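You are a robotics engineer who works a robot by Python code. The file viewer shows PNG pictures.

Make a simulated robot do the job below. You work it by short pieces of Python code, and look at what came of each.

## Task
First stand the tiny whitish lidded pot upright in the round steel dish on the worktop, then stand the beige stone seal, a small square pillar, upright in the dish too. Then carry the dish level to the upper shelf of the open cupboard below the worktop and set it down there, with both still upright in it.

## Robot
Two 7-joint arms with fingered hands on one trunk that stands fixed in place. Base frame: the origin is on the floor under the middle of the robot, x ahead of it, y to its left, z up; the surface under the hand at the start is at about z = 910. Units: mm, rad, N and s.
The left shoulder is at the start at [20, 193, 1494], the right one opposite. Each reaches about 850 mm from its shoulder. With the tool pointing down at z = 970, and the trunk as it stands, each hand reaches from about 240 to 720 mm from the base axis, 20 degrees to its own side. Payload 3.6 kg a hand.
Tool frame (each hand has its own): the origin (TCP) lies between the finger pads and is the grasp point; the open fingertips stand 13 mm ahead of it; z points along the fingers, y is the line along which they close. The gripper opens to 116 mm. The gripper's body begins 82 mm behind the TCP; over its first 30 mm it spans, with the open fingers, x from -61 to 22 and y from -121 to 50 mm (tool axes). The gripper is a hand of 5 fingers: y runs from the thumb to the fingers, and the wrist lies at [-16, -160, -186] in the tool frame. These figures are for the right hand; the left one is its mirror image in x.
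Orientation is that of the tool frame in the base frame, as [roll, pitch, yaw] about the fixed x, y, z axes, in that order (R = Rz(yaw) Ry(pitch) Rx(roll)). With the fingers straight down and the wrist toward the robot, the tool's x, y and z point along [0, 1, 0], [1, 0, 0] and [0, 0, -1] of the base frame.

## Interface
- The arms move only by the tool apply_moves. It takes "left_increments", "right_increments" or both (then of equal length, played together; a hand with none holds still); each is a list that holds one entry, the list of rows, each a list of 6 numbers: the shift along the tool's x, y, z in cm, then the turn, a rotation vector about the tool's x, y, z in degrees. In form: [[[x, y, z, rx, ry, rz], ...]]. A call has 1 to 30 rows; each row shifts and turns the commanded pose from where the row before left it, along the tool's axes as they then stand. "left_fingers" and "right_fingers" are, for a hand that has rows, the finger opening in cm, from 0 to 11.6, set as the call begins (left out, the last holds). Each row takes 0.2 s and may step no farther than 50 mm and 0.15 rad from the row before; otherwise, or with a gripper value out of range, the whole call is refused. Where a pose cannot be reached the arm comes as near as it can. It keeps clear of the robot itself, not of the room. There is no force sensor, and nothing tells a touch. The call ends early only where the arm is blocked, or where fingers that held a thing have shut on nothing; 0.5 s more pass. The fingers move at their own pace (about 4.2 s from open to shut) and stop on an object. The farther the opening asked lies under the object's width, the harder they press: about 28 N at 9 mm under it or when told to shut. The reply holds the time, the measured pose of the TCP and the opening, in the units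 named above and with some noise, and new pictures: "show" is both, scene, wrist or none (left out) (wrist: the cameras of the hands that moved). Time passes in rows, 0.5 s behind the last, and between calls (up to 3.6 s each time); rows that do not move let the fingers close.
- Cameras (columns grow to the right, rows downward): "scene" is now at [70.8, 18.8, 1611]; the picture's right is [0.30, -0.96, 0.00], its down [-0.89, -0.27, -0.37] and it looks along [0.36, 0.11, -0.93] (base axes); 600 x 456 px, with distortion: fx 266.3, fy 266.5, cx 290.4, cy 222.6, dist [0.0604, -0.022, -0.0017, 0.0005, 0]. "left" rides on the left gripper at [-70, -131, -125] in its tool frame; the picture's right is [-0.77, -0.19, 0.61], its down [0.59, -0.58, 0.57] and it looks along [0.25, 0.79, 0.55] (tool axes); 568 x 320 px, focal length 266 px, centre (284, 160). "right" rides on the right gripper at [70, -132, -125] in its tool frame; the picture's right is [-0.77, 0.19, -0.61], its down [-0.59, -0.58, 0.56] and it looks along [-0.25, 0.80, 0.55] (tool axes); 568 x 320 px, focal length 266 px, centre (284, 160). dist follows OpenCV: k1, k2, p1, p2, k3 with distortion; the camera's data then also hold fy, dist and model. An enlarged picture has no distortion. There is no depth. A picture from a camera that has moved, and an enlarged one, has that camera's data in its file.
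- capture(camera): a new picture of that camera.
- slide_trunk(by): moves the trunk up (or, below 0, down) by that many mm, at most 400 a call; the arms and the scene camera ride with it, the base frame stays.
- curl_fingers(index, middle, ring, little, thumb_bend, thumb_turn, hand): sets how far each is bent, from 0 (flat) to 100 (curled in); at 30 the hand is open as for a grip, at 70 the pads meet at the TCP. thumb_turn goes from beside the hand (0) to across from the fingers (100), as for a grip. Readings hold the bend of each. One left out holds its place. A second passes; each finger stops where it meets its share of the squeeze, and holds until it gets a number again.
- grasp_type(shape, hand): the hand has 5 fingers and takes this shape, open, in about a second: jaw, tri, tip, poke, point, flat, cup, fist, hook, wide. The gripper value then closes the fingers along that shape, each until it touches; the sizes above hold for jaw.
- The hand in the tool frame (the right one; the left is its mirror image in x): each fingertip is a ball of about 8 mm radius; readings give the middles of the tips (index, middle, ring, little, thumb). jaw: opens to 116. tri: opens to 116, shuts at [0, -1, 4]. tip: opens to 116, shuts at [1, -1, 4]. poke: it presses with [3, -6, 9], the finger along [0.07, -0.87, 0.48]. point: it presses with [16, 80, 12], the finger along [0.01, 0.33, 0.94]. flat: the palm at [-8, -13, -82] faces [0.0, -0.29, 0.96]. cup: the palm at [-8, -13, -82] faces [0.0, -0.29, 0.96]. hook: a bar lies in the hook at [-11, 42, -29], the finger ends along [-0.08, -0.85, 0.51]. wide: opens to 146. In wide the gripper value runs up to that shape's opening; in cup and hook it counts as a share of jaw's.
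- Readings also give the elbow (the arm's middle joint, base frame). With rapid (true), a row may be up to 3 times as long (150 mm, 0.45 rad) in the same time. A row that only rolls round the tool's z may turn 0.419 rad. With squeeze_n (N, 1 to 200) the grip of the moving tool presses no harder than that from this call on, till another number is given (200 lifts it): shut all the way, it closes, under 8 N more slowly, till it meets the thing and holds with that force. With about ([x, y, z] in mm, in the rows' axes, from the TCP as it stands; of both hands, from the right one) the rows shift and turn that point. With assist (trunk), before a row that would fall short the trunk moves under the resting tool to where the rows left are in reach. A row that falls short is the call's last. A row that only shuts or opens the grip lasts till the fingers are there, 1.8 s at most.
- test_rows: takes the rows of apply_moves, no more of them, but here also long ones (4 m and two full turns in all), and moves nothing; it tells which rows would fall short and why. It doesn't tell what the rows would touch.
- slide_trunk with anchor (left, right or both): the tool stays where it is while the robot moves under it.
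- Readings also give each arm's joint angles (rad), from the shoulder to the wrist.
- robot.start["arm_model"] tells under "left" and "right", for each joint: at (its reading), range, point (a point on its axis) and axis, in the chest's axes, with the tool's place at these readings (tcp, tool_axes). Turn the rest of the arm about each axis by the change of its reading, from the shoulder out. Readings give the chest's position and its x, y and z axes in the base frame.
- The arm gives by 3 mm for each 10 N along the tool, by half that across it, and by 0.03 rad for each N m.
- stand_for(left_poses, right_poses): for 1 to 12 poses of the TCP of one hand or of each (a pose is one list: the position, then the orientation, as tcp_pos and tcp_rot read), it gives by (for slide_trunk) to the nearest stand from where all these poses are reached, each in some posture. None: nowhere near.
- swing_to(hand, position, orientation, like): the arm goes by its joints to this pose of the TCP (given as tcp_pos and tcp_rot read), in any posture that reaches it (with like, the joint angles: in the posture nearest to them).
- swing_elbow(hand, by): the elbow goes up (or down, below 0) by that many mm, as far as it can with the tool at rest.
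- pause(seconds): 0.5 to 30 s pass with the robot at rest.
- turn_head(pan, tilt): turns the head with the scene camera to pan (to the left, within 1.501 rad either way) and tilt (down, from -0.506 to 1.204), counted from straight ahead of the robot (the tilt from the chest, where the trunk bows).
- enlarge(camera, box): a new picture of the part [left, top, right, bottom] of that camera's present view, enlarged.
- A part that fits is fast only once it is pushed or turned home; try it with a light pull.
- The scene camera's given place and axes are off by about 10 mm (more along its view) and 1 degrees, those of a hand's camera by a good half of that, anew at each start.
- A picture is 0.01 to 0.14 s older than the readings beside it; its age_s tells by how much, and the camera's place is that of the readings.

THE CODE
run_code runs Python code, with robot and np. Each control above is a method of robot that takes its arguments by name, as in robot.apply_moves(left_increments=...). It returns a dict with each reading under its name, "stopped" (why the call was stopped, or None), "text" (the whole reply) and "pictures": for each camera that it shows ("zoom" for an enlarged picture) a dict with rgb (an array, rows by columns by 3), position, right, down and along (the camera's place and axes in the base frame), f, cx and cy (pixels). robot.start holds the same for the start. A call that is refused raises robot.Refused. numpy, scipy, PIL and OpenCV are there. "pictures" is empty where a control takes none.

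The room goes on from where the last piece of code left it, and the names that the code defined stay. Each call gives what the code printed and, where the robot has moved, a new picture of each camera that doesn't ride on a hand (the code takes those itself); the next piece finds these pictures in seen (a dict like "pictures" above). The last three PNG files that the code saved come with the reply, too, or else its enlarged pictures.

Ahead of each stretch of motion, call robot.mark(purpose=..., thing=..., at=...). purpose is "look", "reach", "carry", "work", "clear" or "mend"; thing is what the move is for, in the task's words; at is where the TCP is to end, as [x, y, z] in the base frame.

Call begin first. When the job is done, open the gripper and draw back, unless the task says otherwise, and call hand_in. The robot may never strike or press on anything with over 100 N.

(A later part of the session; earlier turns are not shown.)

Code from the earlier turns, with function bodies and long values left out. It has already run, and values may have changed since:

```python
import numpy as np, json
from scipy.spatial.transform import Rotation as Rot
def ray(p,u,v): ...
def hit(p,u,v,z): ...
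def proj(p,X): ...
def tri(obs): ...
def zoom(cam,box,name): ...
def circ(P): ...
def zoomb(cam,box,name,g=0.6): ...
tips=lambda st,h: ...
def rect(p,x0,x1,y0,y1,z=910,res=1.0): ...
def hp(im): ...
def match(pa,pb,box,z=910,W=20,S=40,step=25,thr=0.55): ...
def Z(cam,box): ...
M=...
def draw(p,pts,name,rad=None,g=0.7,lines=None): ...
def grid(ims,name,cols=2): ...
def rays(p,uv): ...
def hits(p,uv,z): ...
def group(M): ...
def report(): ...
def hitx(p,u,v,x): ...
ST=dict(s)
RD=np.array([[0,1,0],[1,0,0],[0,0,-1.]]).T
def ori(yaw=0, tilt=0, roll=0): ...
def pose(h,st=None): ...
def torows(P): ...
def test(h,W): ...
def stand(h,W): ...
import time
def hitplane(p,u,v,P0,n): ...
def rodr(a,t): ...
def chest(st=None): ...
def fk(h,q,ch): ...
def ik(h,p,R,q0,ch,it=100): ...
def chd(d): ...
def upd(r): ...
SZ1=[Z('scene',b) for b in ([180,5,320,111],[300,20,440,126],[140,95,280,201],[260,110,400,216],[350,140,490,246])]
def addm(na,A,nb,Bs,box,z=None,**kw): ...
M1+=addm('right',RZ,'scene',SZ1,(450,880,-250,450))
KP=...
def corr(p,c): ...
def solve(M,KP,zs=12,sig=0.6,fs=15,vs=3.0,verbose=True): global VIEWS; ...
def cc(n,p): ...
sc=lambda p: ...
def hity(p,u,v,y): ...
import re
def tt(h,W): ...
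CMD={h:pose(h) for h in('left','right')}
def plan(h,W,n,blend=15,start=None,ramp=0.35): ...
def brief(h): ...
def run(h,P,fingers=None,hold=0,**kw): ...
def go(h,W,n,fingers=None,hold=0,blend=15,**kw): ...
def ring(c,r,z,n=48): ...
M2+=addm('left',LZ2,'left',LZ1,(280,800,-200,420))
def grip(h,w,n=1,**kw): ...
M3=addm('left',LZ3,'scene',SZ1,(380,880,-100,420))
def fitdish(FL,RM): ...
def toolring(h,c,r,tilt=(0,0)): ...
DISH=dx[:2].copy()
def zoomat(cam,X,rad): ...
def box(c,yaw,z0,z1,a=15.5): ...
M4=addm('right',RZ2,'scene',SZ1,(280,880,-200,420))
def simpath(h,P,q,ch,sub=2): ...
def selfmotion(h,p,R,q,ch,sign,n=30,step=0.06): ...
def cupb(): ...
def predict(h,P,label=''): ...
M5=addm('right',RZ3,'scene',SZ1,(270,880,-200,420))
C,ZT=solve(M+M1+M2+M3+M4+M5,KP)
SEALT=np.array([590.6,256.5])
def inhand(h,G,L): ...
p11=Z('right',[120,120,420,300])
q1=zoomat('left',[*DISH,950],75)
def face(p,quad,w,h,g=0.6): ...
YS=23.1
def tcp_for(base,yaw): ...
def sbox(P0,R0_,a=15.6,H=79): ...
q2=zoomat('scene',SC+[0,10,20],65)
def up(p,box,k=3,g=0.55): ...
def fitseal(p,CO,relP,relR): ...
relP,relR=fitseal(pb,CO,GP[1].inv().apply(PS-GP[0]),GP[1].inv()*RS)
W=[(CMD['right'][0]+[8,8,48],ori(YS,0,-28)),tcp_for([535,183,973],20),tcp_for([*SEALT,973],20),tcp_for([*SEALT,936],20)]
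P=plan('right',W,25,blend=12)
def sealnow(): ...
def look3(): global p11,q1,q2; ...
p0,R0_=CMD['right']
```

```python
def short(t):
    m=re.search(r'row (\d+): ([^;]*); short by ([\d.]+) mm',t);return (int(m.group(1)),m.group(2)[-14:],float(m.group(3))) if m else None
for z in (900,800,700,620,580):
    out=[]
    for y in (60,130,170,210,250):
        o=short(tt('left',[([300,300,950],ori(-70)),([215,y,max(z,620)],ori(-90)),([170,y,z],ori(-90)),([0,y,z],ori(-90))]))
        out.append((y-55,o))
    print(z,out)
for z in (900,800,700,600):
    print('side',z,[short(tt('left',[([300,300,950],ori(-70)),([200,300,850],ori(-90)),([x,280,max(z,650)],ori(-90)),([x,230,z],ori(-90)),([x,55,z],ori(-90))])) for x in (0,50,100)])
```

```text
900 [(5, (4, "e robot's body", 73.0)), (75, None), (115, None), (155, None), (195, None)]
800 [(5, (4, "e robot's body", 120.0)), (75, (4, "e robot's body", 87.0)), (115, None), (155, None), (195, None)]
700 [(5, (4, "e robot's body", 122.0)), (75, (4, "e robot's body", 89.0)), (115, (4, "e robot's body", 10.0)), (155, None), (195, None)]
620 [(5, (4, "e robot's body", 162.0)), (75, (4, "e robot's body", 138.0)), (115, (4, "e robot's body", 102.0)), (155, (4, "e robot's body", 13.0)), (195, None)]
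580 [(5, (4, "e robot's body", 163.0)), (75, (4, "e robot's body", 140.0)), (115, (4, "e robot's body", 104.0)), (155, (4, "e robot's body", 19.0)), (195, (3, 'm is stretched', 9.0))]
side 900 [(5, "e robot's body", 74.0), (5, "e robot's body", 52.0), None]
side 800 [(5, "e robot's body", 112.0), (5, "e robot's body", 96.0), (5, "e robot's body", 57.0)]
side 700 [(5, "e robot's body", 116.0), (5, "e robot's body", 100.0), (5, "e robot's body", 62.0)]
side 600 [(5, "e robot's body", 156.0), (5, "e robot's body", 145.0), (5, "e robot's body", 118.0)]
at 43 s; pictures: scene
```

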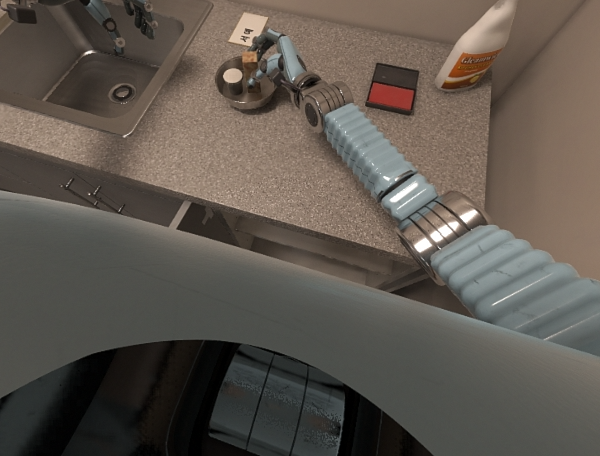

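```python
ZS=500.;XS=360.
def dbox(P,lo,hi):
    q=np.maximum(np.array(lo)-P,P-np.array(hi));return np.linalg.norm(np.maximum(q,0),axis=1)+np.minimum(q.max(1),0)
def dcyl(P,c,r,z0,z1):
    q=np.c_[np.linalg.norm(P[:,:2]-c,axis=1)-r,np.maximum(z0-P[:,2],P[:,2]-z1)];return np.linalg.norm(np.maximum(q,0),axis=1)+np.minimum(q.max(1),0)
Rd=Rot.from_euler('z',5,degrees=True).as_matrix()
def env(P):
    Pd=(P-[330,305,0])@Rd.T
    return dict(top=dbox(P,[279,-297,872],[885,1300,913]),lpan=dbox(P,[328,307,0],[885,1300,873]),rpan=dbox(P,[340,-330,0],[885,-262,873]),
      rail=dbox(P,[340,-300,835],[885,320,873]),shelf=dbox(P,[XS,-263,ZS-18],[885,309,ZS]),door=dbox(Pd,[-610,0,120],[0,19,868]),hinge=dbox(P,[285,285,720],[400,310,800]),
      wall=P[:,1]+385,
      body=np.min([dcyl(P,[-15,0],80,880,1000),dcyl(P,[-15,0],115,670,880),dcyl(P,[-15,0],156,480,670),dcyl(P,[-15,0],215,0,520)],0))
HS=np.array([[16,-120,-149,44],[16,-70,-115,38],[16,-20,-98,33],[42,-10,-92,24],[-8,10,-91,18],[-73,-139,-131,26],[-35,-128,-140,18],
  [-12,60,-58,14],[10,62,-58,14],[30,60,-60,14],[50,50,-66,13],[-10,82,-27,13],[10,84,-27,13],[30,82,-31,13],[48,70,-48,12],[-9,84,-3,11],[10,84,-3,11],[28,83,-7,11],[45,80,-27,11],
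  [0,-58,-52,19],[0,-76,-24,15],[0,-82,-3,13],[0,-45,-90,22]],float)
aa=np.linspace(0,2*np.pi,24,endpoint=False)
DS=np.vstack([np.c_[75*np.cos(aa),75*np.sin(aa),np.full(24,40),np.zeros(24)],np.c_[67*np.cos(aa),67*np.sin(aa),np.zeros(24),np.zeros(24)]])
GOFF=np.array([4,0,30.]) # dish base centre in the tool frame
def clear(h,p,R,J,dish=True,HSx=None):
    H=(HS if HSx is None else HSx).copy()
    if h=='right':H[:,0]*=-1
    parts={'hand':np.c_[p+R.apply(H[:,:3]),H[:,3]],'wrist':np.r_[J[5],60][None],
      'fore':np.c_[J[5]+np.linspace(0,1,10)[:,None]*(J[3]-J[5]),np.full(10,48)],'elbow':np.r_[J[3],72][None],
      'upper':np.c_[J[3]+np.linspace(0,.6,5)[:,None]*(J[1]-J[3]),np.full(5,58)]}
    if dish: parts['dish']=np.c_[p+R.apply(GOFF)+DS[:,:3],DS[:,3]]
    A=np.vstack(list(parts.values()));names=sum([[k]*len(v) for k,v in parts.items()],[]);names=np.array(names)
    out={}
    for e,d in env(A[:,:3]).items():
        d=d-A[:,3]
        for k in parts: out[k+'-'+e]=d[names==k].min()
    return out
def dpose(x,y,z,psi):
    R=ori(psi);return np.array([x,y,z],float)-R.apply(GOFF),R
def chest_at(d):  # d from now
    c=chest();return c[0]+[-d*0.07,0,d],Rot.from_euler('y',-d*0.00022).as_matrix()@c[1]
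def show(h,P,Q,dish=True,every=1,skip=()):
    for (p,R),(q,e,J) in list(zip(P[1:],Q))[every-1::every]:
        c=clear(h,p,R,J,dish);b=sorted([(v,k) for k,v in c.items() if k not in skip])[:4]
        print(np.round(p),round(R.as_euler('xyz',degrees=True)[2]-90),'el',np.round(J[3]),np.round(q,2),round(e),[(k,round(v)) for v,k in b])
q=np.array(ST['left_joint angles']);ch=chest()
P=plan('left',[dpose(584,270,1020,-55),dpose(584,270,913,-55)],6);Q=simpath('left',P,q,ch);show('left',P,Q,False,2);qA=Q[-1][0];stA=P[-1]
for psi,y in ((-85,200),(-65,200),(-100,210)):
    P=plan('left',[dpose(584,270,930,-55),dpose(175,y,930,psi)],12,start=stA);Q=simpath('left',P,qA,ch);show('left',P,Q,every=2,skip=('dish-top','hand-top'));print()
```

```text
[ 547.  411. 1037.] -35 el [ 145.  454. 1181.] [ 0.38  1.04  0.01  1.3   1.57 -1.15 -0.8 ] 0 [('hand-top', 114), ('hand-lpan', 154), ('hand-rail', 160), ('elbow-top', 228)]
[ 581.  268. 1027.] -55 el [ 216.  405. 1169.] [ 0.62  0.86 -0.2   1.25  1.55 -1.25 -0.93] 0 [('hand-top', 104), ('hand-lpan', 144), ('hand-rail', 145), ('elbow-top', 192)]
[581. 268. 943.] -55 el [ 214.  383. 1140.] [ 0.58  0.76 -0.22  1.09  1.54 -1.16 -1.12] 0 [('hand-top', 20), ('hand-lpan', 60), ('hand-rail', 62), ('wrist-top', 156)]
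[570. 266. 957.] -56 el [ 204.  393. 1141.] [ 0.55  0.79 -0.21  1.18  1.54 -1.18 -1.07] 0 [('dish-lpan', 54), ('dish-rail', 54), ('hand-lpan', 74), ('hand-rail', 75)]
[486. 252. 960.] -62 el [ 137.  423. 1129.] [ 0.31  0.88 -0.15  1.53  1.59 -1.2  -1.02] 0 [('dish-lpan', 57), ('dish-rail', 57), ('hand-lpan', 77), ('hand-rail', 77)]
[379. 234. 960.] -70 el [  56.  447. 1132.] [ 0.01  0.96 -0.06  1.87  1.66 -1.2  -1.04] 0 [('dish-rail', 57), ('dish-lpan', 57), ('dish-door', 66), ('hand-lpan', 77)]
[272. 216. 960.] -78 el [ -25.  455. 1150.] [-0.3   1.    0.05  2.14  1.7  -1.19 -1.13] 0 [('dish-rail', 57), ('dish-door', 67), ('dish-lpan', 68), ('hand-door', 83)]
[189. 203. 960.] -84 el [ -88.  450. 1174.] [-0.56  1.    0.13  2.31  1.71 -1.19 -1.25] 0 [('dish-door', 78), ('hand-door', 88), ('dish-rail', 98), ('dish-lpan', 119)]
[171. 200. 960.] -85 el [-101.  447. 1180.] [-0.62  0.99  0.14  2.35  1.71 -1.19 -1.28] 0 [('dish-door', 81), ('hand-door', 89), ('dish-body', 106), ('dish-rail', 113)]

[570. 266. 957.] -55 el [ 203.  393. 1141.] [ 0.55  0.79 -0.21  1.18  1.54 -1.17 -1.06] 0 [('dish-lpan', 54), ('dish-rail', 54), ('hand-lpan', 74), ('hand-rail', 75)]
[487. 252. 960.] -57 el [ 127.  426. 1128.] [ 0.27  0.89 -0.15  1.59  1.55 -1.13 -0.92] 0 [('dish-lpan', 57), ('dish-rail', 57), ('hand-lpan', 77), ('hand-rail', 77)]
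[380. 234. 960.] -60 el [  32.  449. 1133.] [-0.08  0.96 -0.03  1.97  1.56 -1.06 -0.85] 0 [('dish-rail', 57), ('dish-lpan', 57), ('dish-door', 66), ('hand-rail', 77)]
[273. 215. 960.] -63 el [ -64.  449. 1158.] [-0.45  0.98  0.1   2.26  1.55 -0.99 -0.9 ] 0 [('dish-rail', 57), ('dish-door', 67), ('dish-lpan', 68), ('hand-rail', 81)]
[189. 201. 960.] -65 el [-141.  430. 1190.] [-0.77  0.93  0.19  2.43  1.55 -0.95 -1.04] 0 [('dish-door', 78), ('hand-door', 92), ('dish-rail', 98), ('dish-lpan', 119)]
[171. 198. 960.] -65 el [-157.  423. 1198.] [-0.83  0.91  0.21  2.45  1.55 -0.94 -1.08] 0 [('dish-door', 81), ('hand-door', 94), ('dish-body', 106), ('dish-rail', 113)]

[570. 266. 958.] -56 el [ 205.  392. 1142.] [ 0.55  0.79 -0.21  1.17  1.55 -1.19 -1.08] 0 [('dish-lpan', 55), ('dish-rail', 55), ('hand-lpan', 75), ('hand-rail', 76)]
[486. 255. 960.] -65 el [ 145.  421. 1132.] [ 0.34  0.87 -0.16  1.48  1.63 -1.25 -1.09] 0 [('dish-lpan', 57), ('dish-rail', 57), ('hand-lpan', 77), ('hand-rail', 77)]
[379. 240. 960.] -77 el [  74.  445. 1133.] [ 0.08  0.95 -0.08  1.78  1.72 -1.3  -1.17] 0 [('dish-lpan', 57), ('dish-rail', 57), ('dish-door', 65), ('hand-lpan', 77)]
[272. 225. 960.] -89 el [   5.  458. 1148.] [-0.19  1.01  0.    2.04  1.78 -1.34 -1.29] 0 [('dish-rail', 57), ('dish-door', 64), ('dish-lpan', 64), ('hand-door', 82)]
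[189. 213. 960.] -98 el [ -47.  460. 1167.] [-0.4   1.04  0.06  2.22  1.79 -1.37 -1.41] 0 [('dish-door', 72), ('hand-door', 84), ('dish-rail', 98), ('dish-lpan', 114)]
[171. 211. 960.] -100 el [ -58.  459. 1172.] [-0.45  1.04  0.07  2.25  1.79 -1.37 -1.43] 0 [('dish-door', 75), ('hand-door', 86), ('dish-body', 113), ('dish-rail', 113)]
at 43 s; pictures: none, as the robot has not moved
```

```python
from scipy.optimize import minimize
def build(v,n2=16):
    xc,yc,pc,d=v[:4]
    P1=plan('left',[dpose(584,270,930,-55),dpose(xc,yc,930,pc)],8,start=stA);Q1=simpath('left',P1,qA,chest())
    P2=[P1[-1]];Q2=[];q=Q1[-1][0]
    for k in range(1,5):
        pp=dpose(xc,yc,930+d*k/4,pc);q,e,J=ik('left',*pp,q,chest_at(d*k/4));P2.append(pp);Q2.append((q,e,J))
    W=[dpose(*v[4:8]),dpose(*v[8:12]),dpose(452,v[12],ZS+22,v[13])]
    P3=plan('left',W,n2,start=P2[-1],blend=25,ramp=0.05)+[dpose(452,v[12],ZS-5,v[13])];Q3=simpath('left',P3,q,chest_at(d))
    return P1,Q1,P2,Q2,P3,Q3,W
def cost(v):
    P1,Q1,P2,Q2,P3,Q3,W=build(v);c=0
    for P,Q in((P2,Q2),(P3,Q3)):
        for i,((p,R),(q,e,J)) in enumerate(zip(P[1:],Q)):
            cl=clear('left',p,R,J)
            if P is P3: cl['dish-shelf']+=20 if i<len(Q)-1 else 99;cl['hand-shelf']+=30
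            a=np.array(list(cl.values()));c+=(np.maximum(42-a,0)**2).sum()+e**2*10+1e4*max(0.45-q[3],0)**2+1e5*max(q[3]-2.42,0)**2
    X=np.array([np.r_[p,R.as_euler('xyz')[2]*150] for p,R in P3]);c+=np.linalg.norm(np.diff(X,axis=0),axis=1).sum()*1.0+abs(v[2]+55)*2
    return c
v0=np.array([172,170,-70,-110, 175,130,720,-55, 270,110,590,-20, 90,-5.])
t0=time.time();print(cost(v0),time.time()-t0)
sg=np.array([5,15,8,12,10,15,15,8,15,15,15,8,20,8.]);rng=np.random.default_rng(0);m=v0.copy();best=(cost(v0),v0)
while time.time()-t0<50:
    S_=m+sg*rng.standard_normal((24,14));cs=np.array([cost(x) for x in S_]);o=cs.argsort()[:6]
    if cs[o[0]]<best[0]:best=(cs[o[0]],S_[o[0]])
    sg=0.75*sg+0.25*np.sqrt(((S_[o]-m)**2).mean(0));m=S_[o].mean(0)
print(best[0],cost(m),np.round(m),np.round(sg,1))
P1,Q1,P2,Q2,P3,Q3,W=build(m);show('left',P2,Q2);show('left',P3,Q3)
```

```text
107288.73246944057 0.16892766952514648
944.3742141530258 943.0415281483595 [160. 174. -95. -98. 174. 116. 737. -54. 304.  80. 593. -39.  95. -28.] [1.3 3.7 2.  1.2 1.1 1.7 2.  0.9 2.4 2.7 2.3 0.5 1.7 0.4]
[156. 174. 936.] -95 el [ -74.  453. 1147.] [-0.51  1.02  0.02  2.39  1.68 -1.25 -1.3 ] 0 [('dish-top', 52), ('dish-body', 69), ('hand-body', 76), ('hand-door', 82)]
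[156. 174. 911.] -95 el [ -74.  453. 1124.] [-0.52  1.02  0.03  2.39  1.68 -1.25 -1.3 ] 0 [('dish-top', 45), ('hand-body', 62), ('dish-body', 65), ('hand-door', 66)]
[156. 174. 887.] -95 el [ -74.  453. 1100.] [-0.52  1.02  0.03  2.39  1.68 -1.24 -1.31] 0 [('dish-top', 44), ('hand-body', 54), ('hand-door', 54), ('dish-body', 59)]
[156. 174. 862.] -95 el [ -74.  453. 1077.] [-0.52  1.02  0.04  2.4   1.68 -1.24 -1.31] 0 [('dish-top', 44), ('hand-door', 51), ('hand-body', 52), ('dish-body', 57)]
[158. 167. 851.] -91 el [ -87.  444. 1070.] [-0.56  0.98  0.02  2.4   1.61 -1.18 -1.27] 0 [('dish-top', 44), ('dish-body', 53), ('hand-body', 55), ('hand-door', 58)]
[161. 155. 832.] -82 el [-109.  426. 1060.] [-0.61  0.9  -0.03  2.41  1.48 -1.09 -1.2 ] 0 [('dish-body', 48), ('hand-top', 49), ('dish-top', 50), ('hand-body', 63)]
[164. 143. 813.] -74 el [-130.  404. 1049.] [-0.66  0.81 -0.08  2.4   1.34 -1.   -1.13] 0 [('hand-top', 39), ('dish-body', 43), ('dish-top', 61), ('hand-door', 66)]
[167. 131. 794.] -66 el [-152.  376. 1038.] [-0.71  0.71 -0.13  2.39  1.19 -0.93 -1.06] 0 [('hand-top', 35), ('dish-body', 38), ('wrist-door', 59), ('hand-door', 62)]
[172. 120. 773.] -58 el [-169.  344. 1025.] [-0.74  0.59 -0.18  2.36  1.04 -0.86 -1.  ] 0 [('dish-body', 36), ('hand-top', 37), ('wrist-door', 50), ('fore-door', 62)]
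[187. 110. 749.] -53 el [-168.  316. 1006.] [-0.71  0.49 -0.22  2.29  0.94 -0.82 -0.96] 0 [('wrist-door', 42), ('dish-body', 44), ('hand-body', 46), ('hand-top', 47)]
[210. 103. 724.] -50 el [-154.  297.  984.] [-0.65  0.42 -0.24  2.19  0.88 -0.79 -0.95] 0 [('wrist-door', 37), ('dish-body', 37), ('hand-body', 40), ('hand-top', 47)]
[233.  96. 698.] -47 el [-136.  280.  966.] [-0.58  0.35 -0.26  2.08  0.84 -0.76 -0.94] 0 [('hand-body', 38), ('wrist-door', 38), ('elbow-door', 45), ('dish-body', 47)]
[256.  90. 673.] -44 el [-117.  264.  949.] [-0.52  0.28 -0.27  1.96  0.8  -0.72 -0.94] 0 [('hand-body', 40), ('elbow-door', 42), ('wrist-door', 47), ('fore-door', 52)]
[280.  83. 648.] -42 el [-96. 249. 935.] [-0.45  0.23 -0.27  1.84  0.78 -0.67 -0.94] 0 [('elbow-door', 43), ('hand-body', 46), ('wrist-top', 55), ('wrist-door', 57)]
[306.  79. 625.] -39 el [-71. 236. 924.] [-0.37  0.18 -0.25  1.71  0.76 -0.61 -0.94] 0 [('elbow-door', 45), ('wrist-top', 47), ('fore-top', 59), ('hand-body', 59)]
[336.  80. 607.] -37 el [-43. 228. 914.] [-0.28  0.14 -0.23  1.58  0.76 -0.57 -0.94] 0 [('wrist-top', 40), ('elbow-door', 46), ('elbow-body', 48), ('fore-top', 52)]
[368.  83. 591.] -34 el [-12. 223. 907.] [-0.18  0.12 -0.21  1.45  0.77 -0.53 -0.94] 0 [('elbow-body', 39), ('wrist-top', 40), ('wrist-hinge', 46), ('elbow-door', 46)]
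[400.  86. 576.] -32 el [ 22. 219. 904.] [-0.08  0.1  -0.19  1.31  0.8  -0.47 -0.95] 0 [('elbow-body', 37), ('wrist-rail', 39), ('wrist-hinge', 41), ('dish-shelf', 46)]
[431.  89. 561.] -30 el [ 59. 216. 904.] [ 0.03  0.09 -0.18  1.13  0.86 -0.4  -0.98] 0 [('dish-shelf', 31), ('wrist-rail', 36), ('wrist-hinge', 42), ('elbow-body', 44)]
[450.  91. 552.] -28 el [ 84. 215. 907.] [ 0.11  0.09 -0.19  1.01  0.93 -0.35 -1.02] 0 [('dish-shelf', 22), ('fore-top', 39), ('wrist-rail', 39), ('hand-shelf', 42)]
[450.  91. 525.] -28 el [113. 221. 913.] [ 0.2   0.13 -0.32  0.79  1.41 -0.22 -1.37] 0 [('dish-shelf', -5), ('hand-shelf', 15), ('elbow-door', 40), ('fore-top', 41)]
at 43 s; pictures: none, as the robot has not moved
```

```python
VOPT=m.copy()
p0,R0_=CMD['right'];print(np.round(R0_.apply([0,0,1]),2),np.round((R0_*Rot.from_matrix(RD).inv()).as_euler('ZXY',degrees=True)))
HSR=HS.copy()
for tgt,o in (([585,50,1090],ori(30,0,55)),([600,70,1080],ori(30,5,55)),([600,60,1100],ori(25,8,55))):
    W=[(p0-R0_.apply([0,0,45])+[0,0,15],R0_),(tgt,o)]
    P=plan('right',W,10,blend=12);Q=predict('right',P)
    q,e,J=ik('right',*P[-1],Q[-1][0],chest_at(-100));print('  trunk -100',np.round(J[3]),np.round(J[5]),np.round(q,2),tt('right',W))
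```

```text
[-0.1   0.82 -0.57] [ 24.  54. -14.]
 elbow min [ 251. -336. 1087.] max [ 299. -146. 1191.] end [ 290. -336. 1191.] [ 0.93  0.7  -0.86  1.37  1.91 -0.61  0.2 ] err 0.0
  trunk -100 [ 309. -357. 1150.] [ 527. -170. 1184.] [ 1.11  0.84 -0.87  1.52  1.88 -0.64  0.48] every row is in reach
 elbow min [ 251. -323. 1087.] max [ 301. -146. 1184.] end [ 293. -323. 1184.] [ 0.94  0.66 -0.91  1.35  1.86 -0.46  0.24] err 0.0
  trunk -100 [ 315. -348. 1152.] [ 523. -148. 1165.] [ 1.14  0.82 -0.97  1.53  1.78 -0.47  0.58] every row is in reach
 elbow min [ 251. -341. 1087.] max [ 279. -146. 1175.] end [ 278. -341. 1175.] [ 0.87  0.7  -0.85  1.54  1.36 -0.41  0.74] err 0.0
  trunk -100 [ 300. -354. 1121.] [ 493. -147. 1180.] [ 1.01  0.8  -0.77  1.68  1.28 -0.57  1.01] every row is in reach
at 43 s; pictures: scene
```

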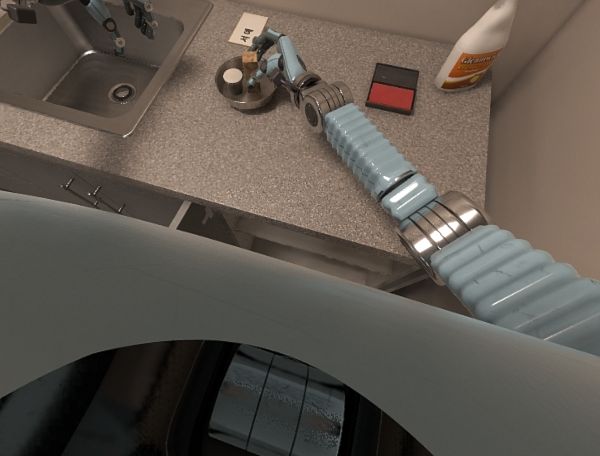

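```python
for tgt,o in (([620,40,1150],ori(15,0,0)),([640,40,1130],ori(20,0,15)),([650,50,1140],ori(20,15,20)),([680,50,1150],ori(15,15,40)),([670,40,1150],ori(25,15,10)),([690,40,1150],ori(20,10,25))):
    W=[(p0-R0_.apply([0,0,40])+[0,0,20],R0_),(tgt,o)]
    P=plan('right',W,10,blend=12);Q=predict('right',P)
    q,e,J=ik('right',*P[-1],Q[-1][0],chest_at(-100));cam=np.array(tgt)+o.apply([70,-132,-125])
    vc=dict(position=cam,right=o.apply([-.77,.19,-.61]),down=o.apply([-.59,-.58,.56]),along=o.apply([-.25,.8,.55]),f=266,cx=284,cy=160)
    print('  anchored -100',np.round(J[3]),'wrist',np.round(J[5]),'cam',np.round(cam),'dish px',np.round(proj(vc,[[*DISH,950],[630,205,950]])).tolist())
```

```text
elbow min [ 251. -252. 1087.] max [ 339. -147. 1228.] end [ 339. -252. 1228.] [ 1.16  0.47 -0.75  1.62  0.57 -1.42  0.81] err 0.0
  anchored -100 [ 362. -239. 1185.] wrist [ 469.  -17. 1336.] cam [ 474.   73. 1275.] dish px [[-11.0, 156.0], [83.0, 181.0]]
 elbow min [ 251. -285. 1087.] max [ 329. -147. 1226.] end [ 329. -285. 1226.] [ 1.12  0.57 -0.76  1.5   0.85 -1.08  0.75] err 0.0
  anchored -100 [ 351. -281. 1180.] wrist [ 511.  -75. 1306.] cam [ 504.   28. 1269.] dish px [[38.0, 200.0], [117.0, 214.0]]
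 elbow min [ 251. -285. 1087.] max [ 302. -147. 1170.] end [ 302. -285. 1170.] [ 0.93  0.51 -0.65  1.63  0.52 -0.93  0.89] err 0.0
  anchored -100 [ 335. -284. 1122.] wrist [ 481.  -78. 1265.] cam [ 487.   29. 1245.] dish px [[-11.0, 286.0], [89.0, 288.0]]
 elbow min [ 251. -274. 1087.] max [ 297. -147. 1155.] end [ 297. -274. 1155.] [ 0.89  0.46 -0.54  1.49  0.61 -0.76  1.01] err 0.0
  anchored -100 [ 330. -276. 1102.] wrist [ 510. -100. 1246.] cam [ 526.    7. 1261.] dish px [[29.0, 410.0], [127.0, 376.0]]
 elbow min [ 251. -293. 1087.] max [ 319. -147. 1209.] end [ 319. -293. 1209.] [ 1.05  0.58 -0.75  1.55  0.63 -0.87  0.74] err 0.0
  anchored -100 [ 344. -292. 1163.] wrist [ 503.  -82. 1284.] cam [ 502.   21. 1247.] dish px [[-65.0, 240.0], [42.0, 262.0]]
 elbow min [ 251. -284. 1087.] max [ 326. -147. 1216.] end [ 326. -284. 1216.] [ 1.09  0.56 -0.72  1.37  0.85 -0.81  0.76] err 0.0
  anchored -100 [ 348. -284. 1168.] wrist [ 539. -101. 1284.] cam [ 540.    8. 1270.] dish px [[-23.0, 315.0], [75.0, 312.0]]
at 43 s; pictures: none, as the robot has not moved
```

```python
W=[(p0-R0_.apply([0,0,45])+[0,0,18],R0_),([612,35,1150],ori(8,0,3))]
P=plan('right',W,13,blend=12);Q=predict('right',P)
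robot.mark(purpose='clear',thing='beige stone seal',at=[612,35,1150])
r=run('right',P,fingers=11.6)
q1=zoomat('left',[*DISH,960],70);q2=zoomat('scene',[*DISH,955],80);R2=robot.capture(camera='right')['pictures']['right']
draw(q1,[],'a.png',g=0.6);draw(q2,[],'b.png',g=0.6);draw(R2,[],'c.png',g=0.6)
```

```text
elbow min [ 251. -245. 1087.] max [ 334. -146. 1212.] end [ 334. -245. 1212.] [ 1.12  0.43 -0.7   1.67  0.48 -1.52  0.91] err 0.0
["right joints allow a turn about the tool's z of: [1.222, -1.396]"]
right t 45.7 pos [ 610.1   33.  1151. ] err [-1.9 -2.   1. ] [0.32 0.01 0.26] w 115.8 bend [30.0, 30.0, 95.0, 96.0, 30.0, 98.0] 
 tips [[10.1, 65.7, 4.4], [-10.1, 65.7, 4.3], [-26.0, -27.4, -51.6], [-36.8, -29.2, -60.5], [-0.3, -67.0, 3.9]] 
 q [1.129, 0.456, -0.714, 1.682, 0.506, -1.513, 0.934] elbow [336.6, -251.3, 1212.5] chest [8.9, 0.5, 1314.3] stopped None
at 46 s; pictures: scene, a.png, b.png, c.png
```

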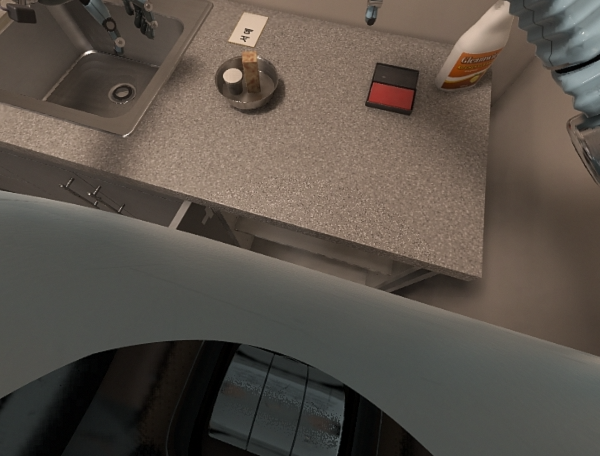

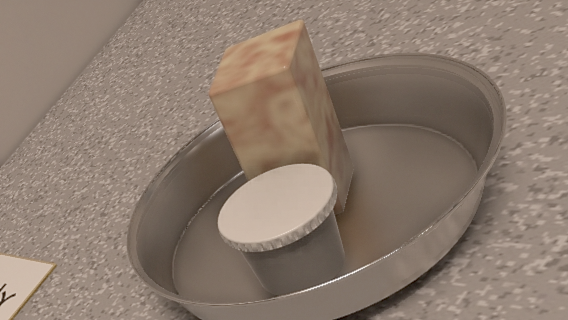

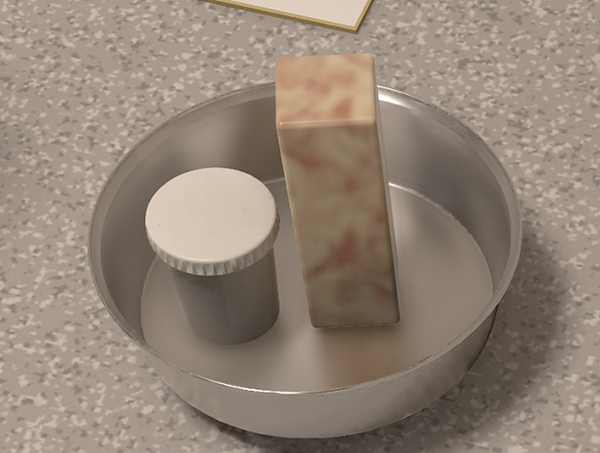

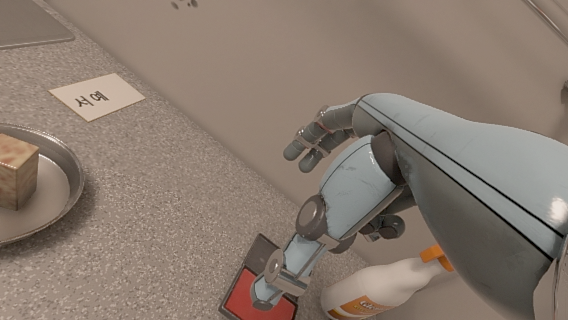

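```python
robot.mark(purpose='look',thing='room for the left elbow on the way to the cupboard',at=[530,485,1030])
r=upd(robot.turn_head(pan=1.5,tilt=0.75));S2=r['pictures']['scene']
draw(corr(S2,C['scene']),[[-100,447,1180],[-170,344,1025],[-74,453,1077],[0,334,862],[-200,351,862]],'a.png',g=0.6)
print({k:v for k,v in S2.items() if k!='rgb'})
```

```text
{'position': array([  28.6,   94.1, 1465. ]), 'right': array([ 0.9974, -0.0723, -0.0003]), 'down': array([-0.0495, -0.6804, -0.7312]), 'along': array([ 0.0526,  0.7293, -0.6822]), 'f': 266.3, 'cx': 290.4, 'cy': 222.6, 'fy': 266.5, 'dist': array([ 0.0604, -0.022 , -0.0017,  0.0005,  0.    ]), 'model': 'radial', 'age_s': 0.076}
at 48 s; pictures: scene, a.png
```

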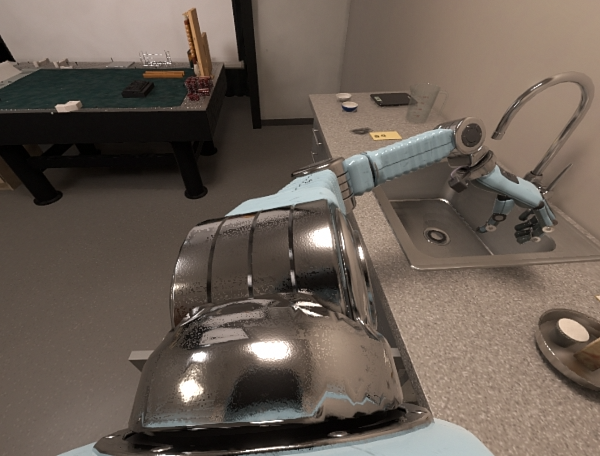

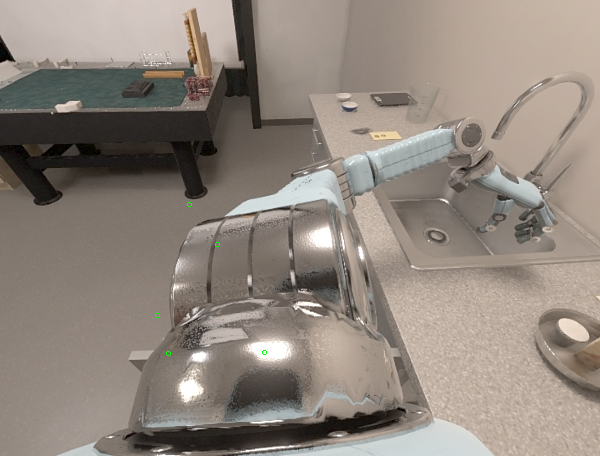

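```python
d1=zoomb('scene',[110,335,170,380],'a.png',0.6);d2=zoomb('scene',[365,330,425,375],'b.png',0.6)
print([np.round(hit(corr(S2,C['scene']),*uv,862)).tolist() for uv in [(128,359),(131,351),(395,356),(395,348)]])
r=upd(robot.turn_head(pan=0.45,tilt=0.9));S3=r['pictures']['scene'];print(S3['position'])
robot.mark(purpose='reach',thing='round steel dish',at=[582,268,945])
r=upd(robot.grasp_type(shape='wide',hand='left'));brief('left')
hz=zoomat('scene',pose('left')[0]+[0,0,45],95)
draw(sc(hz),tips(ST,'left'),'c.png',8,g=0.6)
```

```text
[[-280.0, 347.0, 862.0], [-280.0, 363.0, 862.0], [271.0, 308.0, 862.0], [277.0, 324.0, 862.0]]
[  98.3   37.4 1451.6]
left t 50.1 pos [ 529.3  488.  1029.4] err [-0.7  3.  -0.6] [-0.32 -0.15  0.12] w 141.3 bend [23.0, 24.0, 25.0, 20.0, 38.0, 97.0] 
 tips [[-9.3, 79.8, -4.8], [10.2, 78.9, -4.0], [28.3, 75.4, -6.6], [43.9, 74.3, -28.2], [0.3, -80.4, -3.1]] 
 q [0.283, 1.089, 0.105, 1.222, 1.576, -1.093, -0.791] elbow [121.7, 467.2, 1185.4] chest [8.9, 0.8, 1314.3] stopped None
at 50 s; pictures: scene, a.png, b.png, c.png
```

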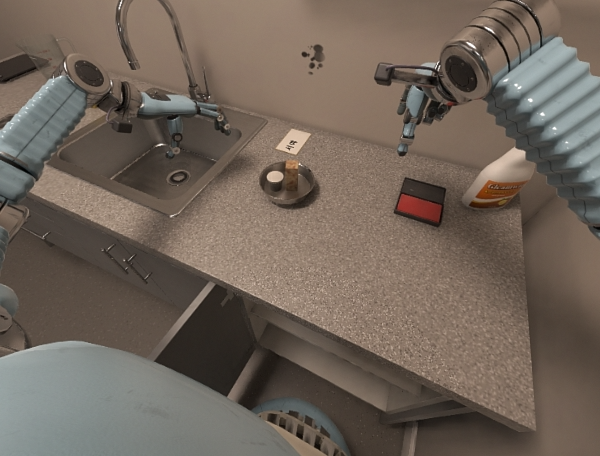

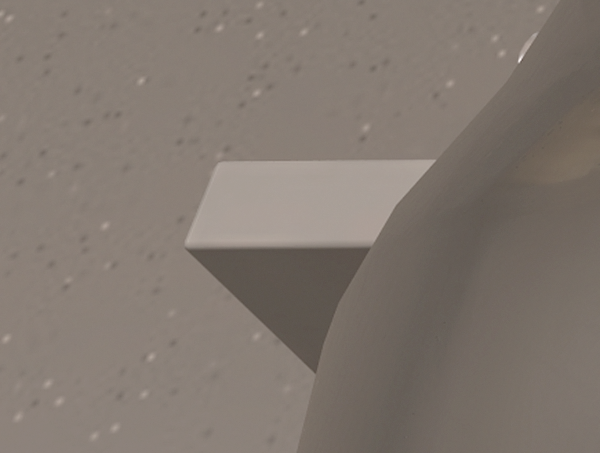

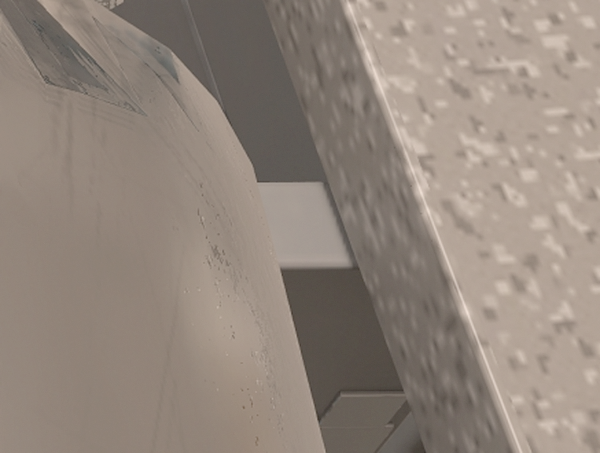

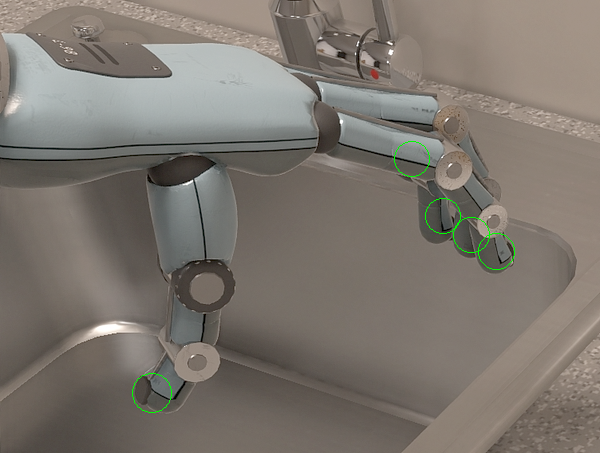

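```python
SZ3=[Z('scene',b) for b in ([240,120,380,226],[330,150,470,256],[190,200,330,306],[310,230,450,336],[400,280,540,386])]
M6=addm('scene',SZ3,'scene',SZ1,(270,880,-300,520),step=50)
MALL=M+M1+M2+M3+M4+M5+M6
C,ZT=solve(MALL,KP)
pl,Rl=pose('left')
for nm,uv,xx in [('PIP',(453,171),-22),('DIP',(493,221),-19),('tip',(497,254),-9),('MCP',(328,130),-20),('tMCP',(205,287),-16),('tIP',(197,362),-11),('ttip',(157,393),0),('CMC',(180,172),-10)]:
    X=hitplane(sc(hz),*uv,pl+Rl.apply([xx,0,0]),Rl.apply([1,0,0]));print(nm,np.round(Rl.inv().apply(X-pl)))
k1=zoomb('scene',[190,270,440,456],'a.png',0.5);k2=zoomb('scene',[220,290,300,351],'b.png',0.5);k3=zoomb('scene',[365,360,465,436],'c.png',0.5)
```

```text
scene scene 33 [-0.2 -0.2] [0.7 1.3]
scene scene 9 [-0.4 -1. ] [0.1 0.1]
scene scene 3 [-0.7 -0.3] [0.3 0.2]
scene scene 1 [-0.4 -0.8] [0. 0.]
scene scene 31 [-0.3 -1. ] [0.4 0.3]
scene scene 7 [-0.5 -0.7] [0.  0.1]
scene scene 15 [-0.6 -0.2] [0.1 0.1]
scene scene 3 [-0.4 -0.4] [0.1 0.2]
scene scene 13 [-0.3 -0.4] [0.1 0.2]
scene scene 5 [-0.4 -0.4] [0.1 0.1]
scene scene 8 [-0.2 -0.3] [0.1 0.1]
[[  7.6   5.4  10.    2.8   4.    3.7   6.4]
 [ -4.   -2.8  -0.7   5.   -2.8  -6.6   0.2]
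 [ -1.8   2.4 -15.7   7.4  -4.8  -1.6   5.3]] 913.8455098162718
[1.4 1.2 1.6 2.1 2.1 2.1 2.3 0.6 0.6 1.1 1.7 1.7 1.3 1.7 0.8 0.6 1.  1.5 1.7 1.3 1.5 1. ]
['left', 'scene', 'right', 'scene', 'left', 'left', 'left', 'right', 'right', 'scene']
[[ 1.2 -0.7  0.4 -1.2  2.3 -0.6]
 [ 0.4  0.6  0.2  0.  -0.2  0.2]
 [ 0.9  0.5 -0.8 -0.9 -1.3  1.4]
 [ 0.1 -0.2  0.2  0.2  0.1 -0.1]
 [-0.1 -0.   0.4  1.7 -0.9 -0.3]
 [-0.7  0.6 -0.3 -0.5 -1.2  0.2]
 [-0.2  0.  -0.6  0.4  0.   0.5]
 [-1.3 -1.1 -0.1  0.3 -0.6 -1.6]
 [ 0.   0.3  1.1  0.9  1.8  0.1]
 [-0.1 -0.1 -0.3 -0.   0.3  0.2]]
kp [ 0.1  1.4  0.2  1.2 -0.3  0.7 -0.5  0.9 -0.5  1.2  0.1 -0.8  0.2  0.5  0.4  0.  -0.5  0.   0.1 -0.5  0.5 -0.1 -0.1  0.6  0.4 -0.7  0.2 -0.7 -0.3
 -0.5 -0.1 -0.7  0.2 -0.2  0.3 -0.   0.1 -0.   0.6 -0.3] med mm 0.09919018826538206
PIP [-22.  62. -57.]
DIP [-19.  77. -26.]
tip [-9. 80. -4.]
MCP [-20.  15. -91.]
tMCP [-16. -49. -48.]
tIP [-11. -62. -16.]
ttip [ -0. -79.  -3.]
CMC [-10. -41. -91.]
at 50 s; pictures: a.png, b.png, c.png
```

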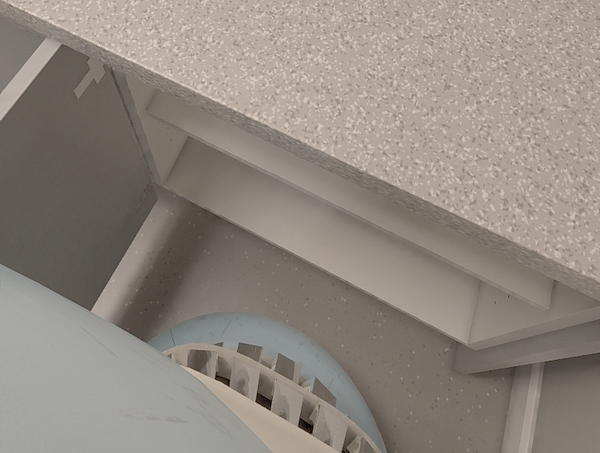

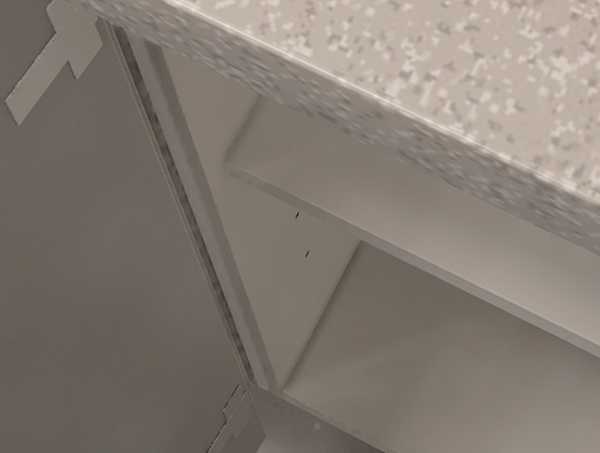

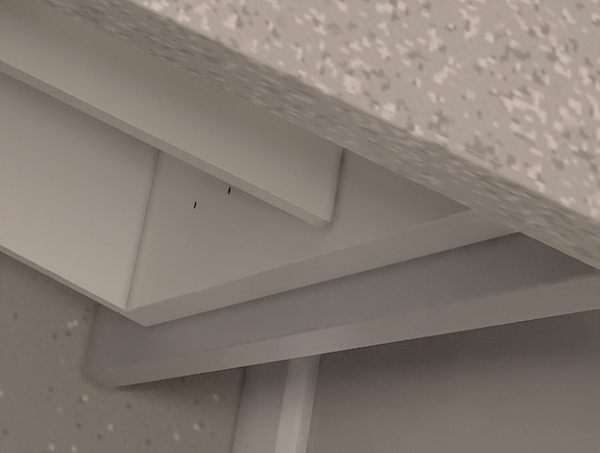

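```python
TT=30.
HP=np.array([[16,-120,-149,44],[16,-70,-115,38],[16,-20,-98,33],[42,-10,-92,24],[-8,10,-91,18],[-73,-139,-131,26],[-35,-128,-140,18],
  [-12,34,-40,14],[10,34,-40,14],[30,34,-42,14],[48,28,-50,13],[45,-8,-27,10],[0,-42,-48,19],[0,-42,-16,13],[0,-45,-90,22]],float)
GP_=np.array([0,25.5,53.4])
def clear2(h,p,R,J,H,goff,dish=True):
    global GOFF
    g=GOFF;GOFF=goff;c=clear(h,p,R,J,dish,H);GOFF=g;return c
def ppose(x,y,z,psi):
    R=ori(psi,TT);return np.array([x,y,z],float)-R.apply(GP_),R
def swing(h,p,R,q,ch,amt):
    if abs(amt)<1e-3:return q
    x,Rx,P,A=fk(h,q,ch);J=np.vstack([np.cross(A,x-P).T/300,A.T]);N=np.linalg.svd(J)[2][-1]
    N=N*np.sign(fk(h,q+0.01*N,ch)[2][3][1]-P[3][1]);
    for k in range(3): q=ik(h,p,R,q+N*amt/3,ch)[0]
    return q
def build2(h,v,n2=16):
    xc,yc,pc,d=v[:4];st=ppose(584,270,930,30)
    P1=plan(h,[ppose(xc,yc,930,pc)],8,start=st,ramp=.05);Q1=simpath(h,P1,QG[h],chest())
    P2=[P1[-1]];Q2=[];q=swing(h,*P1[-1],Q1[-1][0],chest(),v[14]/100)
    for k in range(1,4):
        pp=ppose(xc,yc,930+d*k/3,pc);q,e,J=ik(h,*pp,q,chest_at(d*k/3));P2.append(pp);Q2.append((q,e,J))
    W=[ppose(*v[4:8]),ppose(*v[8:12])]
    P3=plan(h,W,10,start=P2[-1],blend=20,ramp=0.05);Q3=simpath(h,P3,q,chest_at(d))
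    P4=[P3[-1]];Q4=[];q=Q3[-1][0];d2=ZS+25-v[10]
    for k in range(1,3):
        pp=ppose(v[8],v[9],v[10]+d2*k/2,v[11]);q,e,J=ik(h,*pp,q,chest_at(d+d2*k/2));P4.append(pp);Q4.append((q,e,J))
    P5=plan(h,[ppose(452,v[12],ZS+22,v[13])],4,start=P4[-1],ramp=.05)+[ppose(452,v[12],ZS-5,v[13])];Q5=simpath(h,P5,q,chest_at(d+d2))
    return [(P1,Q1),(P2,Q2),(P3,Q3),(P4,Q4),(P5,Q5)]
def cl2(h,k,i,p,R,J):
    cl=clear2(h,p,R,J,HP,GP_)
    if k==0: cl['dish-top']+=50;cl['hand-top']+=50
    if k==4: cl['dish-shelf']+=99;cl['hand-shelf']+=60
    return cl
def cost2(h,v):
    c=0
    for k,(P,Q) in enumerate(build2(h,v)):
        for i,((p,R),(q,e,J)) in enumerate(zip(P[1:],Q)):
            a=np.array(list(cl2(h,k,i,p,R,J).values()));c+=(np.maximum(40-a,0)**2).sum()+e**2*10+1e4*max(0.45-q[3],0)**2+1e5*max(q[3]-2.42,0)**2
    return c+abs(v[14])*3
QG={}
for h in('left','right'):
    P=plan(h,[ppose(584,270,990,30),ppose(584,270,930,30)],10);Q=simpath(h,P,np.array(ST[h+'_joint angles']),chest());QG[h]=Q[-1][0];print(h,np.round(Q[-1][0],2),np.round(Q[-1][2][3]),Q[-1][1])
def opt(f,v0,sg,T):
    t0=time.time();m=np.array(v0,float);sg=np.array(sg,float)
    while time.time()-t0<T:
        S_=m+sg*rng.standard_normal((24,len(m)));cs=np.array([f(x) for x in S_]);o=cs.argsort()[:6]
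        sg=0.8*sg+0.2*1.08*np.sqrt(((S_[o]-m)**2).mean(0));m=S_[o].mean(0)
    print(f(m),np.round(m),np.round(sg,1));return m
def show2(h,v):
    for k,(P,Q) in enumerate(build2(h,v)):
        for i,((p,R),(q,e,J)) in enumerate(zip(P[1:],Q)):
            b=sorted([(x,n) for n,x in cl2(h,k,i,p,R,J).items()])[:3]
            print(k,np.round(p+R.apply(GP_)),'el',np.round(J[3]),np.round(q,2),round(e),[(n,round(x)) for x,n in b])
sg0=[8,20,10,25,15,20,20,10,20,20,25,10,25,10,30]
VR=opt(lambda v:cost2('right',v),[175,-80,50,-90,210,-85,770,45,275,-80,650,35,-60,25,30],sg0,55);show2('right',VR)
```

```text
left [-0.   -0.04 -0.12  1.85 -1.02 -0.78  0.95] [  48.  176. 1002.] 0.0004961104055062828
right [ 0.76  0.05 -1.17  1.3  -0.65 -0.76  1.43] [ 247. -152. 1085.] 0.0004439493445885185
236618.59649182257 [ 176.   64.   70.  -53.  203. -103.  789.   32.  355.  -44.  629.   51.  -66.   37.  189.] [ 2.4  7.3  0.8  9.7 12.7 17.6 15.7  5.5 26.1 19.5 21.5  6.5 22.3  3.  18.7]
0 [542. 249. 930.] el [ 237. -199. 1073.] [ 0.69  0.18 -1.22  1.53 -0.62 -0.77  1.38] 0 [('dish-lpan', 57), ('dish-rail', 57), ('dish-top', 67)]
0 [489. 223. 930.] el [ 221. -250. 1068.] [ 0.62  0.34 -1.27  1.76 -0.62 -0.75  1.34] 0 [('dish-rail', 57), ('dish-lpan', 60), ('elbow-wall', 63)]
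0 [435. 196. 930.] el [ 202. -298. 1071.] [ 0.55  0.49 -1.31  1.95 -0.64 -0.71  1.33] 0 [('elbow-wall', 15), ('upper-wall', 29), ('fore-wall', 39)]
0 [382. 169. 930.] el [ 177. -342. 1079.] [ 0.48  0.63 -1.35  2.1  -0.71 -0.64  1.34] 0 [('elbow-wall', -29), ('upper-wall', -15), ('fore-wall', -5)]
0 [328. 142. 930.] el [ 147. -382. 1092.] [ 0.39  0.77 -1.37  2.22 -0.8  -0.54  1.36] 0 [('elbow-wall', -69), ('upper-wall', -55), ('fore-wall', -45)]
0 [274. 114. 930.] el [ 108. -417. 1110.] [ 0.28  0.91 -1.37  2.3  -0.95 -0.41  1.42] 0 [('elbow-wall', -104), ('upper-wall', -90), ('fore-wall', -80)]
0 [219.  86. 930.] el [  52. -445. 1130.] [ 0.07  1.03 -1.25  2.36 -1.2  -0.2   1.56] 0 [('elbow-wall', -132), ('upper-wall', -118), ('fore-wall', -108)]
0 [176.  64. 930.] el [ -66. -430. 1131.] [-0.4   0.95 -0.79  2.37 -1.35  0.24  1.56] 0 [('elbow-wall', -117), ('upper-wall', -103), ('fore-wall', -93)]
1 [176.  64. 912.] el [-186. -256. 1072.] [-0.76  0.3  -0.26  2.35 -1.67  1.03  1.63] 0 [('hand-body', 32), ('dish-top', 36), ('dish-body', 38)]
1 [176.  64. 895.] el [-186. -256. 1055.] [-0.76  0.3  -0.26  2.35 -1.67  1.03  1.63] 0 [('dish-body', 25), ('hand-body', 32), ('dish-top', 36)]
1 [176.  64. 877.] el [-186. -256. 1039.] [-0.76  0.3  -0.26  2.35 -1.67  1.03  1.63] 0 [('dish-body', 20), ('dish-top', 28), ('hand-body', 32)]
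2 [181.  38. 863.] el [-205. -248. 1056.] [-0.84  0.29 -0.21  2.31 -1.58  0.98  1.5 ] 0 [('dish-body', 18), ('dish-top', 23), ('hand-body', 35)]
2 [188.   2. 844.] el [-223. -233. 1072.] [-0.93  0.25 -0.14  2.24 -1.44  0.94  1.34] 0 [('dish-body', 13), ('dish-top', 16), ('hand-body', 28)]
2 [194. -34. 824.] el [-233. -214. 1082.] [-0.98  0.19 -0.07  2.15 -1.32  0.93  1.21] 0 [('dish-top', 13), ('dish-body', 22), ('hand-body', 22)]
2 [199. -71. 805.] el [-236. -193. 1084.] [-1.01  0.13 -0.    2.06 -1.21  0.93  1.09] 0 [('hand-body', 23), ('dish-top', 27), ('dish-body', 36)]
2 [215. -96. 776.] el [-222. -185. 1066.] [-0.95  0.08  0.05  1.94 -1.16  0.92  1.03] 0 [('hand-body', 27), ('dish-rail', 53), ('dish-top', 56)]
2 [245. -86. 745.] el [-189. -203. 1033.] [-0.79  0.1   0.03  1.81 -1.19  0.91  1.04] 0 [('hand-body', 33), ('hand-top', 44), ('dish-rail', 54)]
2 [275. -75. 714.] el [-149. -217. 1003.] [-0.64  0.12  0.01  1.66 -1.21  0.92  1.04] 0 [('hand-body', 46), ('hand-top', 50), ('wrist-wall', 53)]
2 [304. -63. 683.] el [-103. -228.  979.] [-0.48  0.14  0.    1.48 -1.22  0.95  1.01] 0 [('wrist-wall', 52), ('hand-rail', 59), ('hand-top', 59)]
2 [334. -52. 652.] el [ -50. -234.  961.] [-0.3   0.14  0.    1.26 -1.21  1.    0.94] 0 [('wrist-wall', 52), ('hand-rail', 63), ('fore-wall', 64)]
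2 [355. -44. 629.] el [  -4. -236.  953.] [-0.16  0.14  0.01  1.04 -1.2   1.04  0.87] 0 [('wrist-wall', 52), ('fore-wall', 64), ('elbow-body', 70)]
3 [355. -44. 577.] el [  -3. -236.  901.] [-0.16  0.14  0.01  1.05 -1.19  1.05  0.87] 0 [('elbow-body', 51), ('wrist-wall', 52), ('fore-wall', 64)]
3 [355. -44. 525.] el [  -3. -236.  850.] [-0.16  0.14  0.01  1.06 -1.19  1.05  0.86] 0 [('dish-shelf', 25), ('elbow-body', 50), ('wrist-wall', 52)]
4 [378. -49. 524.] el [   5. -230.  848.] [-0.13  0.12  0.04  1.04 -1.18  1.    0.86] 0 [('elbow-body', 44), ('upper-body', 54), ('wrist-wall', 57)]
4 [404. -55. 523.] el [  16. -223.  846.] [-0.1   0.09  0.07  1.02 -1.17  0.96  0.85] 0 [('elbow-body', 39), ('upper-body', 49), ('hand-rpan', 52)]
4 [429. -61. 523.] el [  27. -216.  845.] [-0.07  0.07  0.1   0.99 -1.15  0.91  0.84] 0 [('elbow-body', 33), ('hand-rpan', 41), ('upper-body', 45)]
4 [452. -66. 522.] el [  38. -209.  844.] [-0.03  0.04  0.13  0.96 -1.14  0.87  0.82] 0 [('elbow-body', 29), ('hand-rpan', 32), ('upper-body', 41)]
4 [452. -66. 495.] el [  73. -210.  846.] [ 0.08  0.04  0.19  0.7  -1.08  0.95  0.66] 0 [('hand-rpan', 32), ('elbow-body', 40), ('wrist-rpan', 44)]
at 50 s; pictures: none, as the robot has not moved
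```

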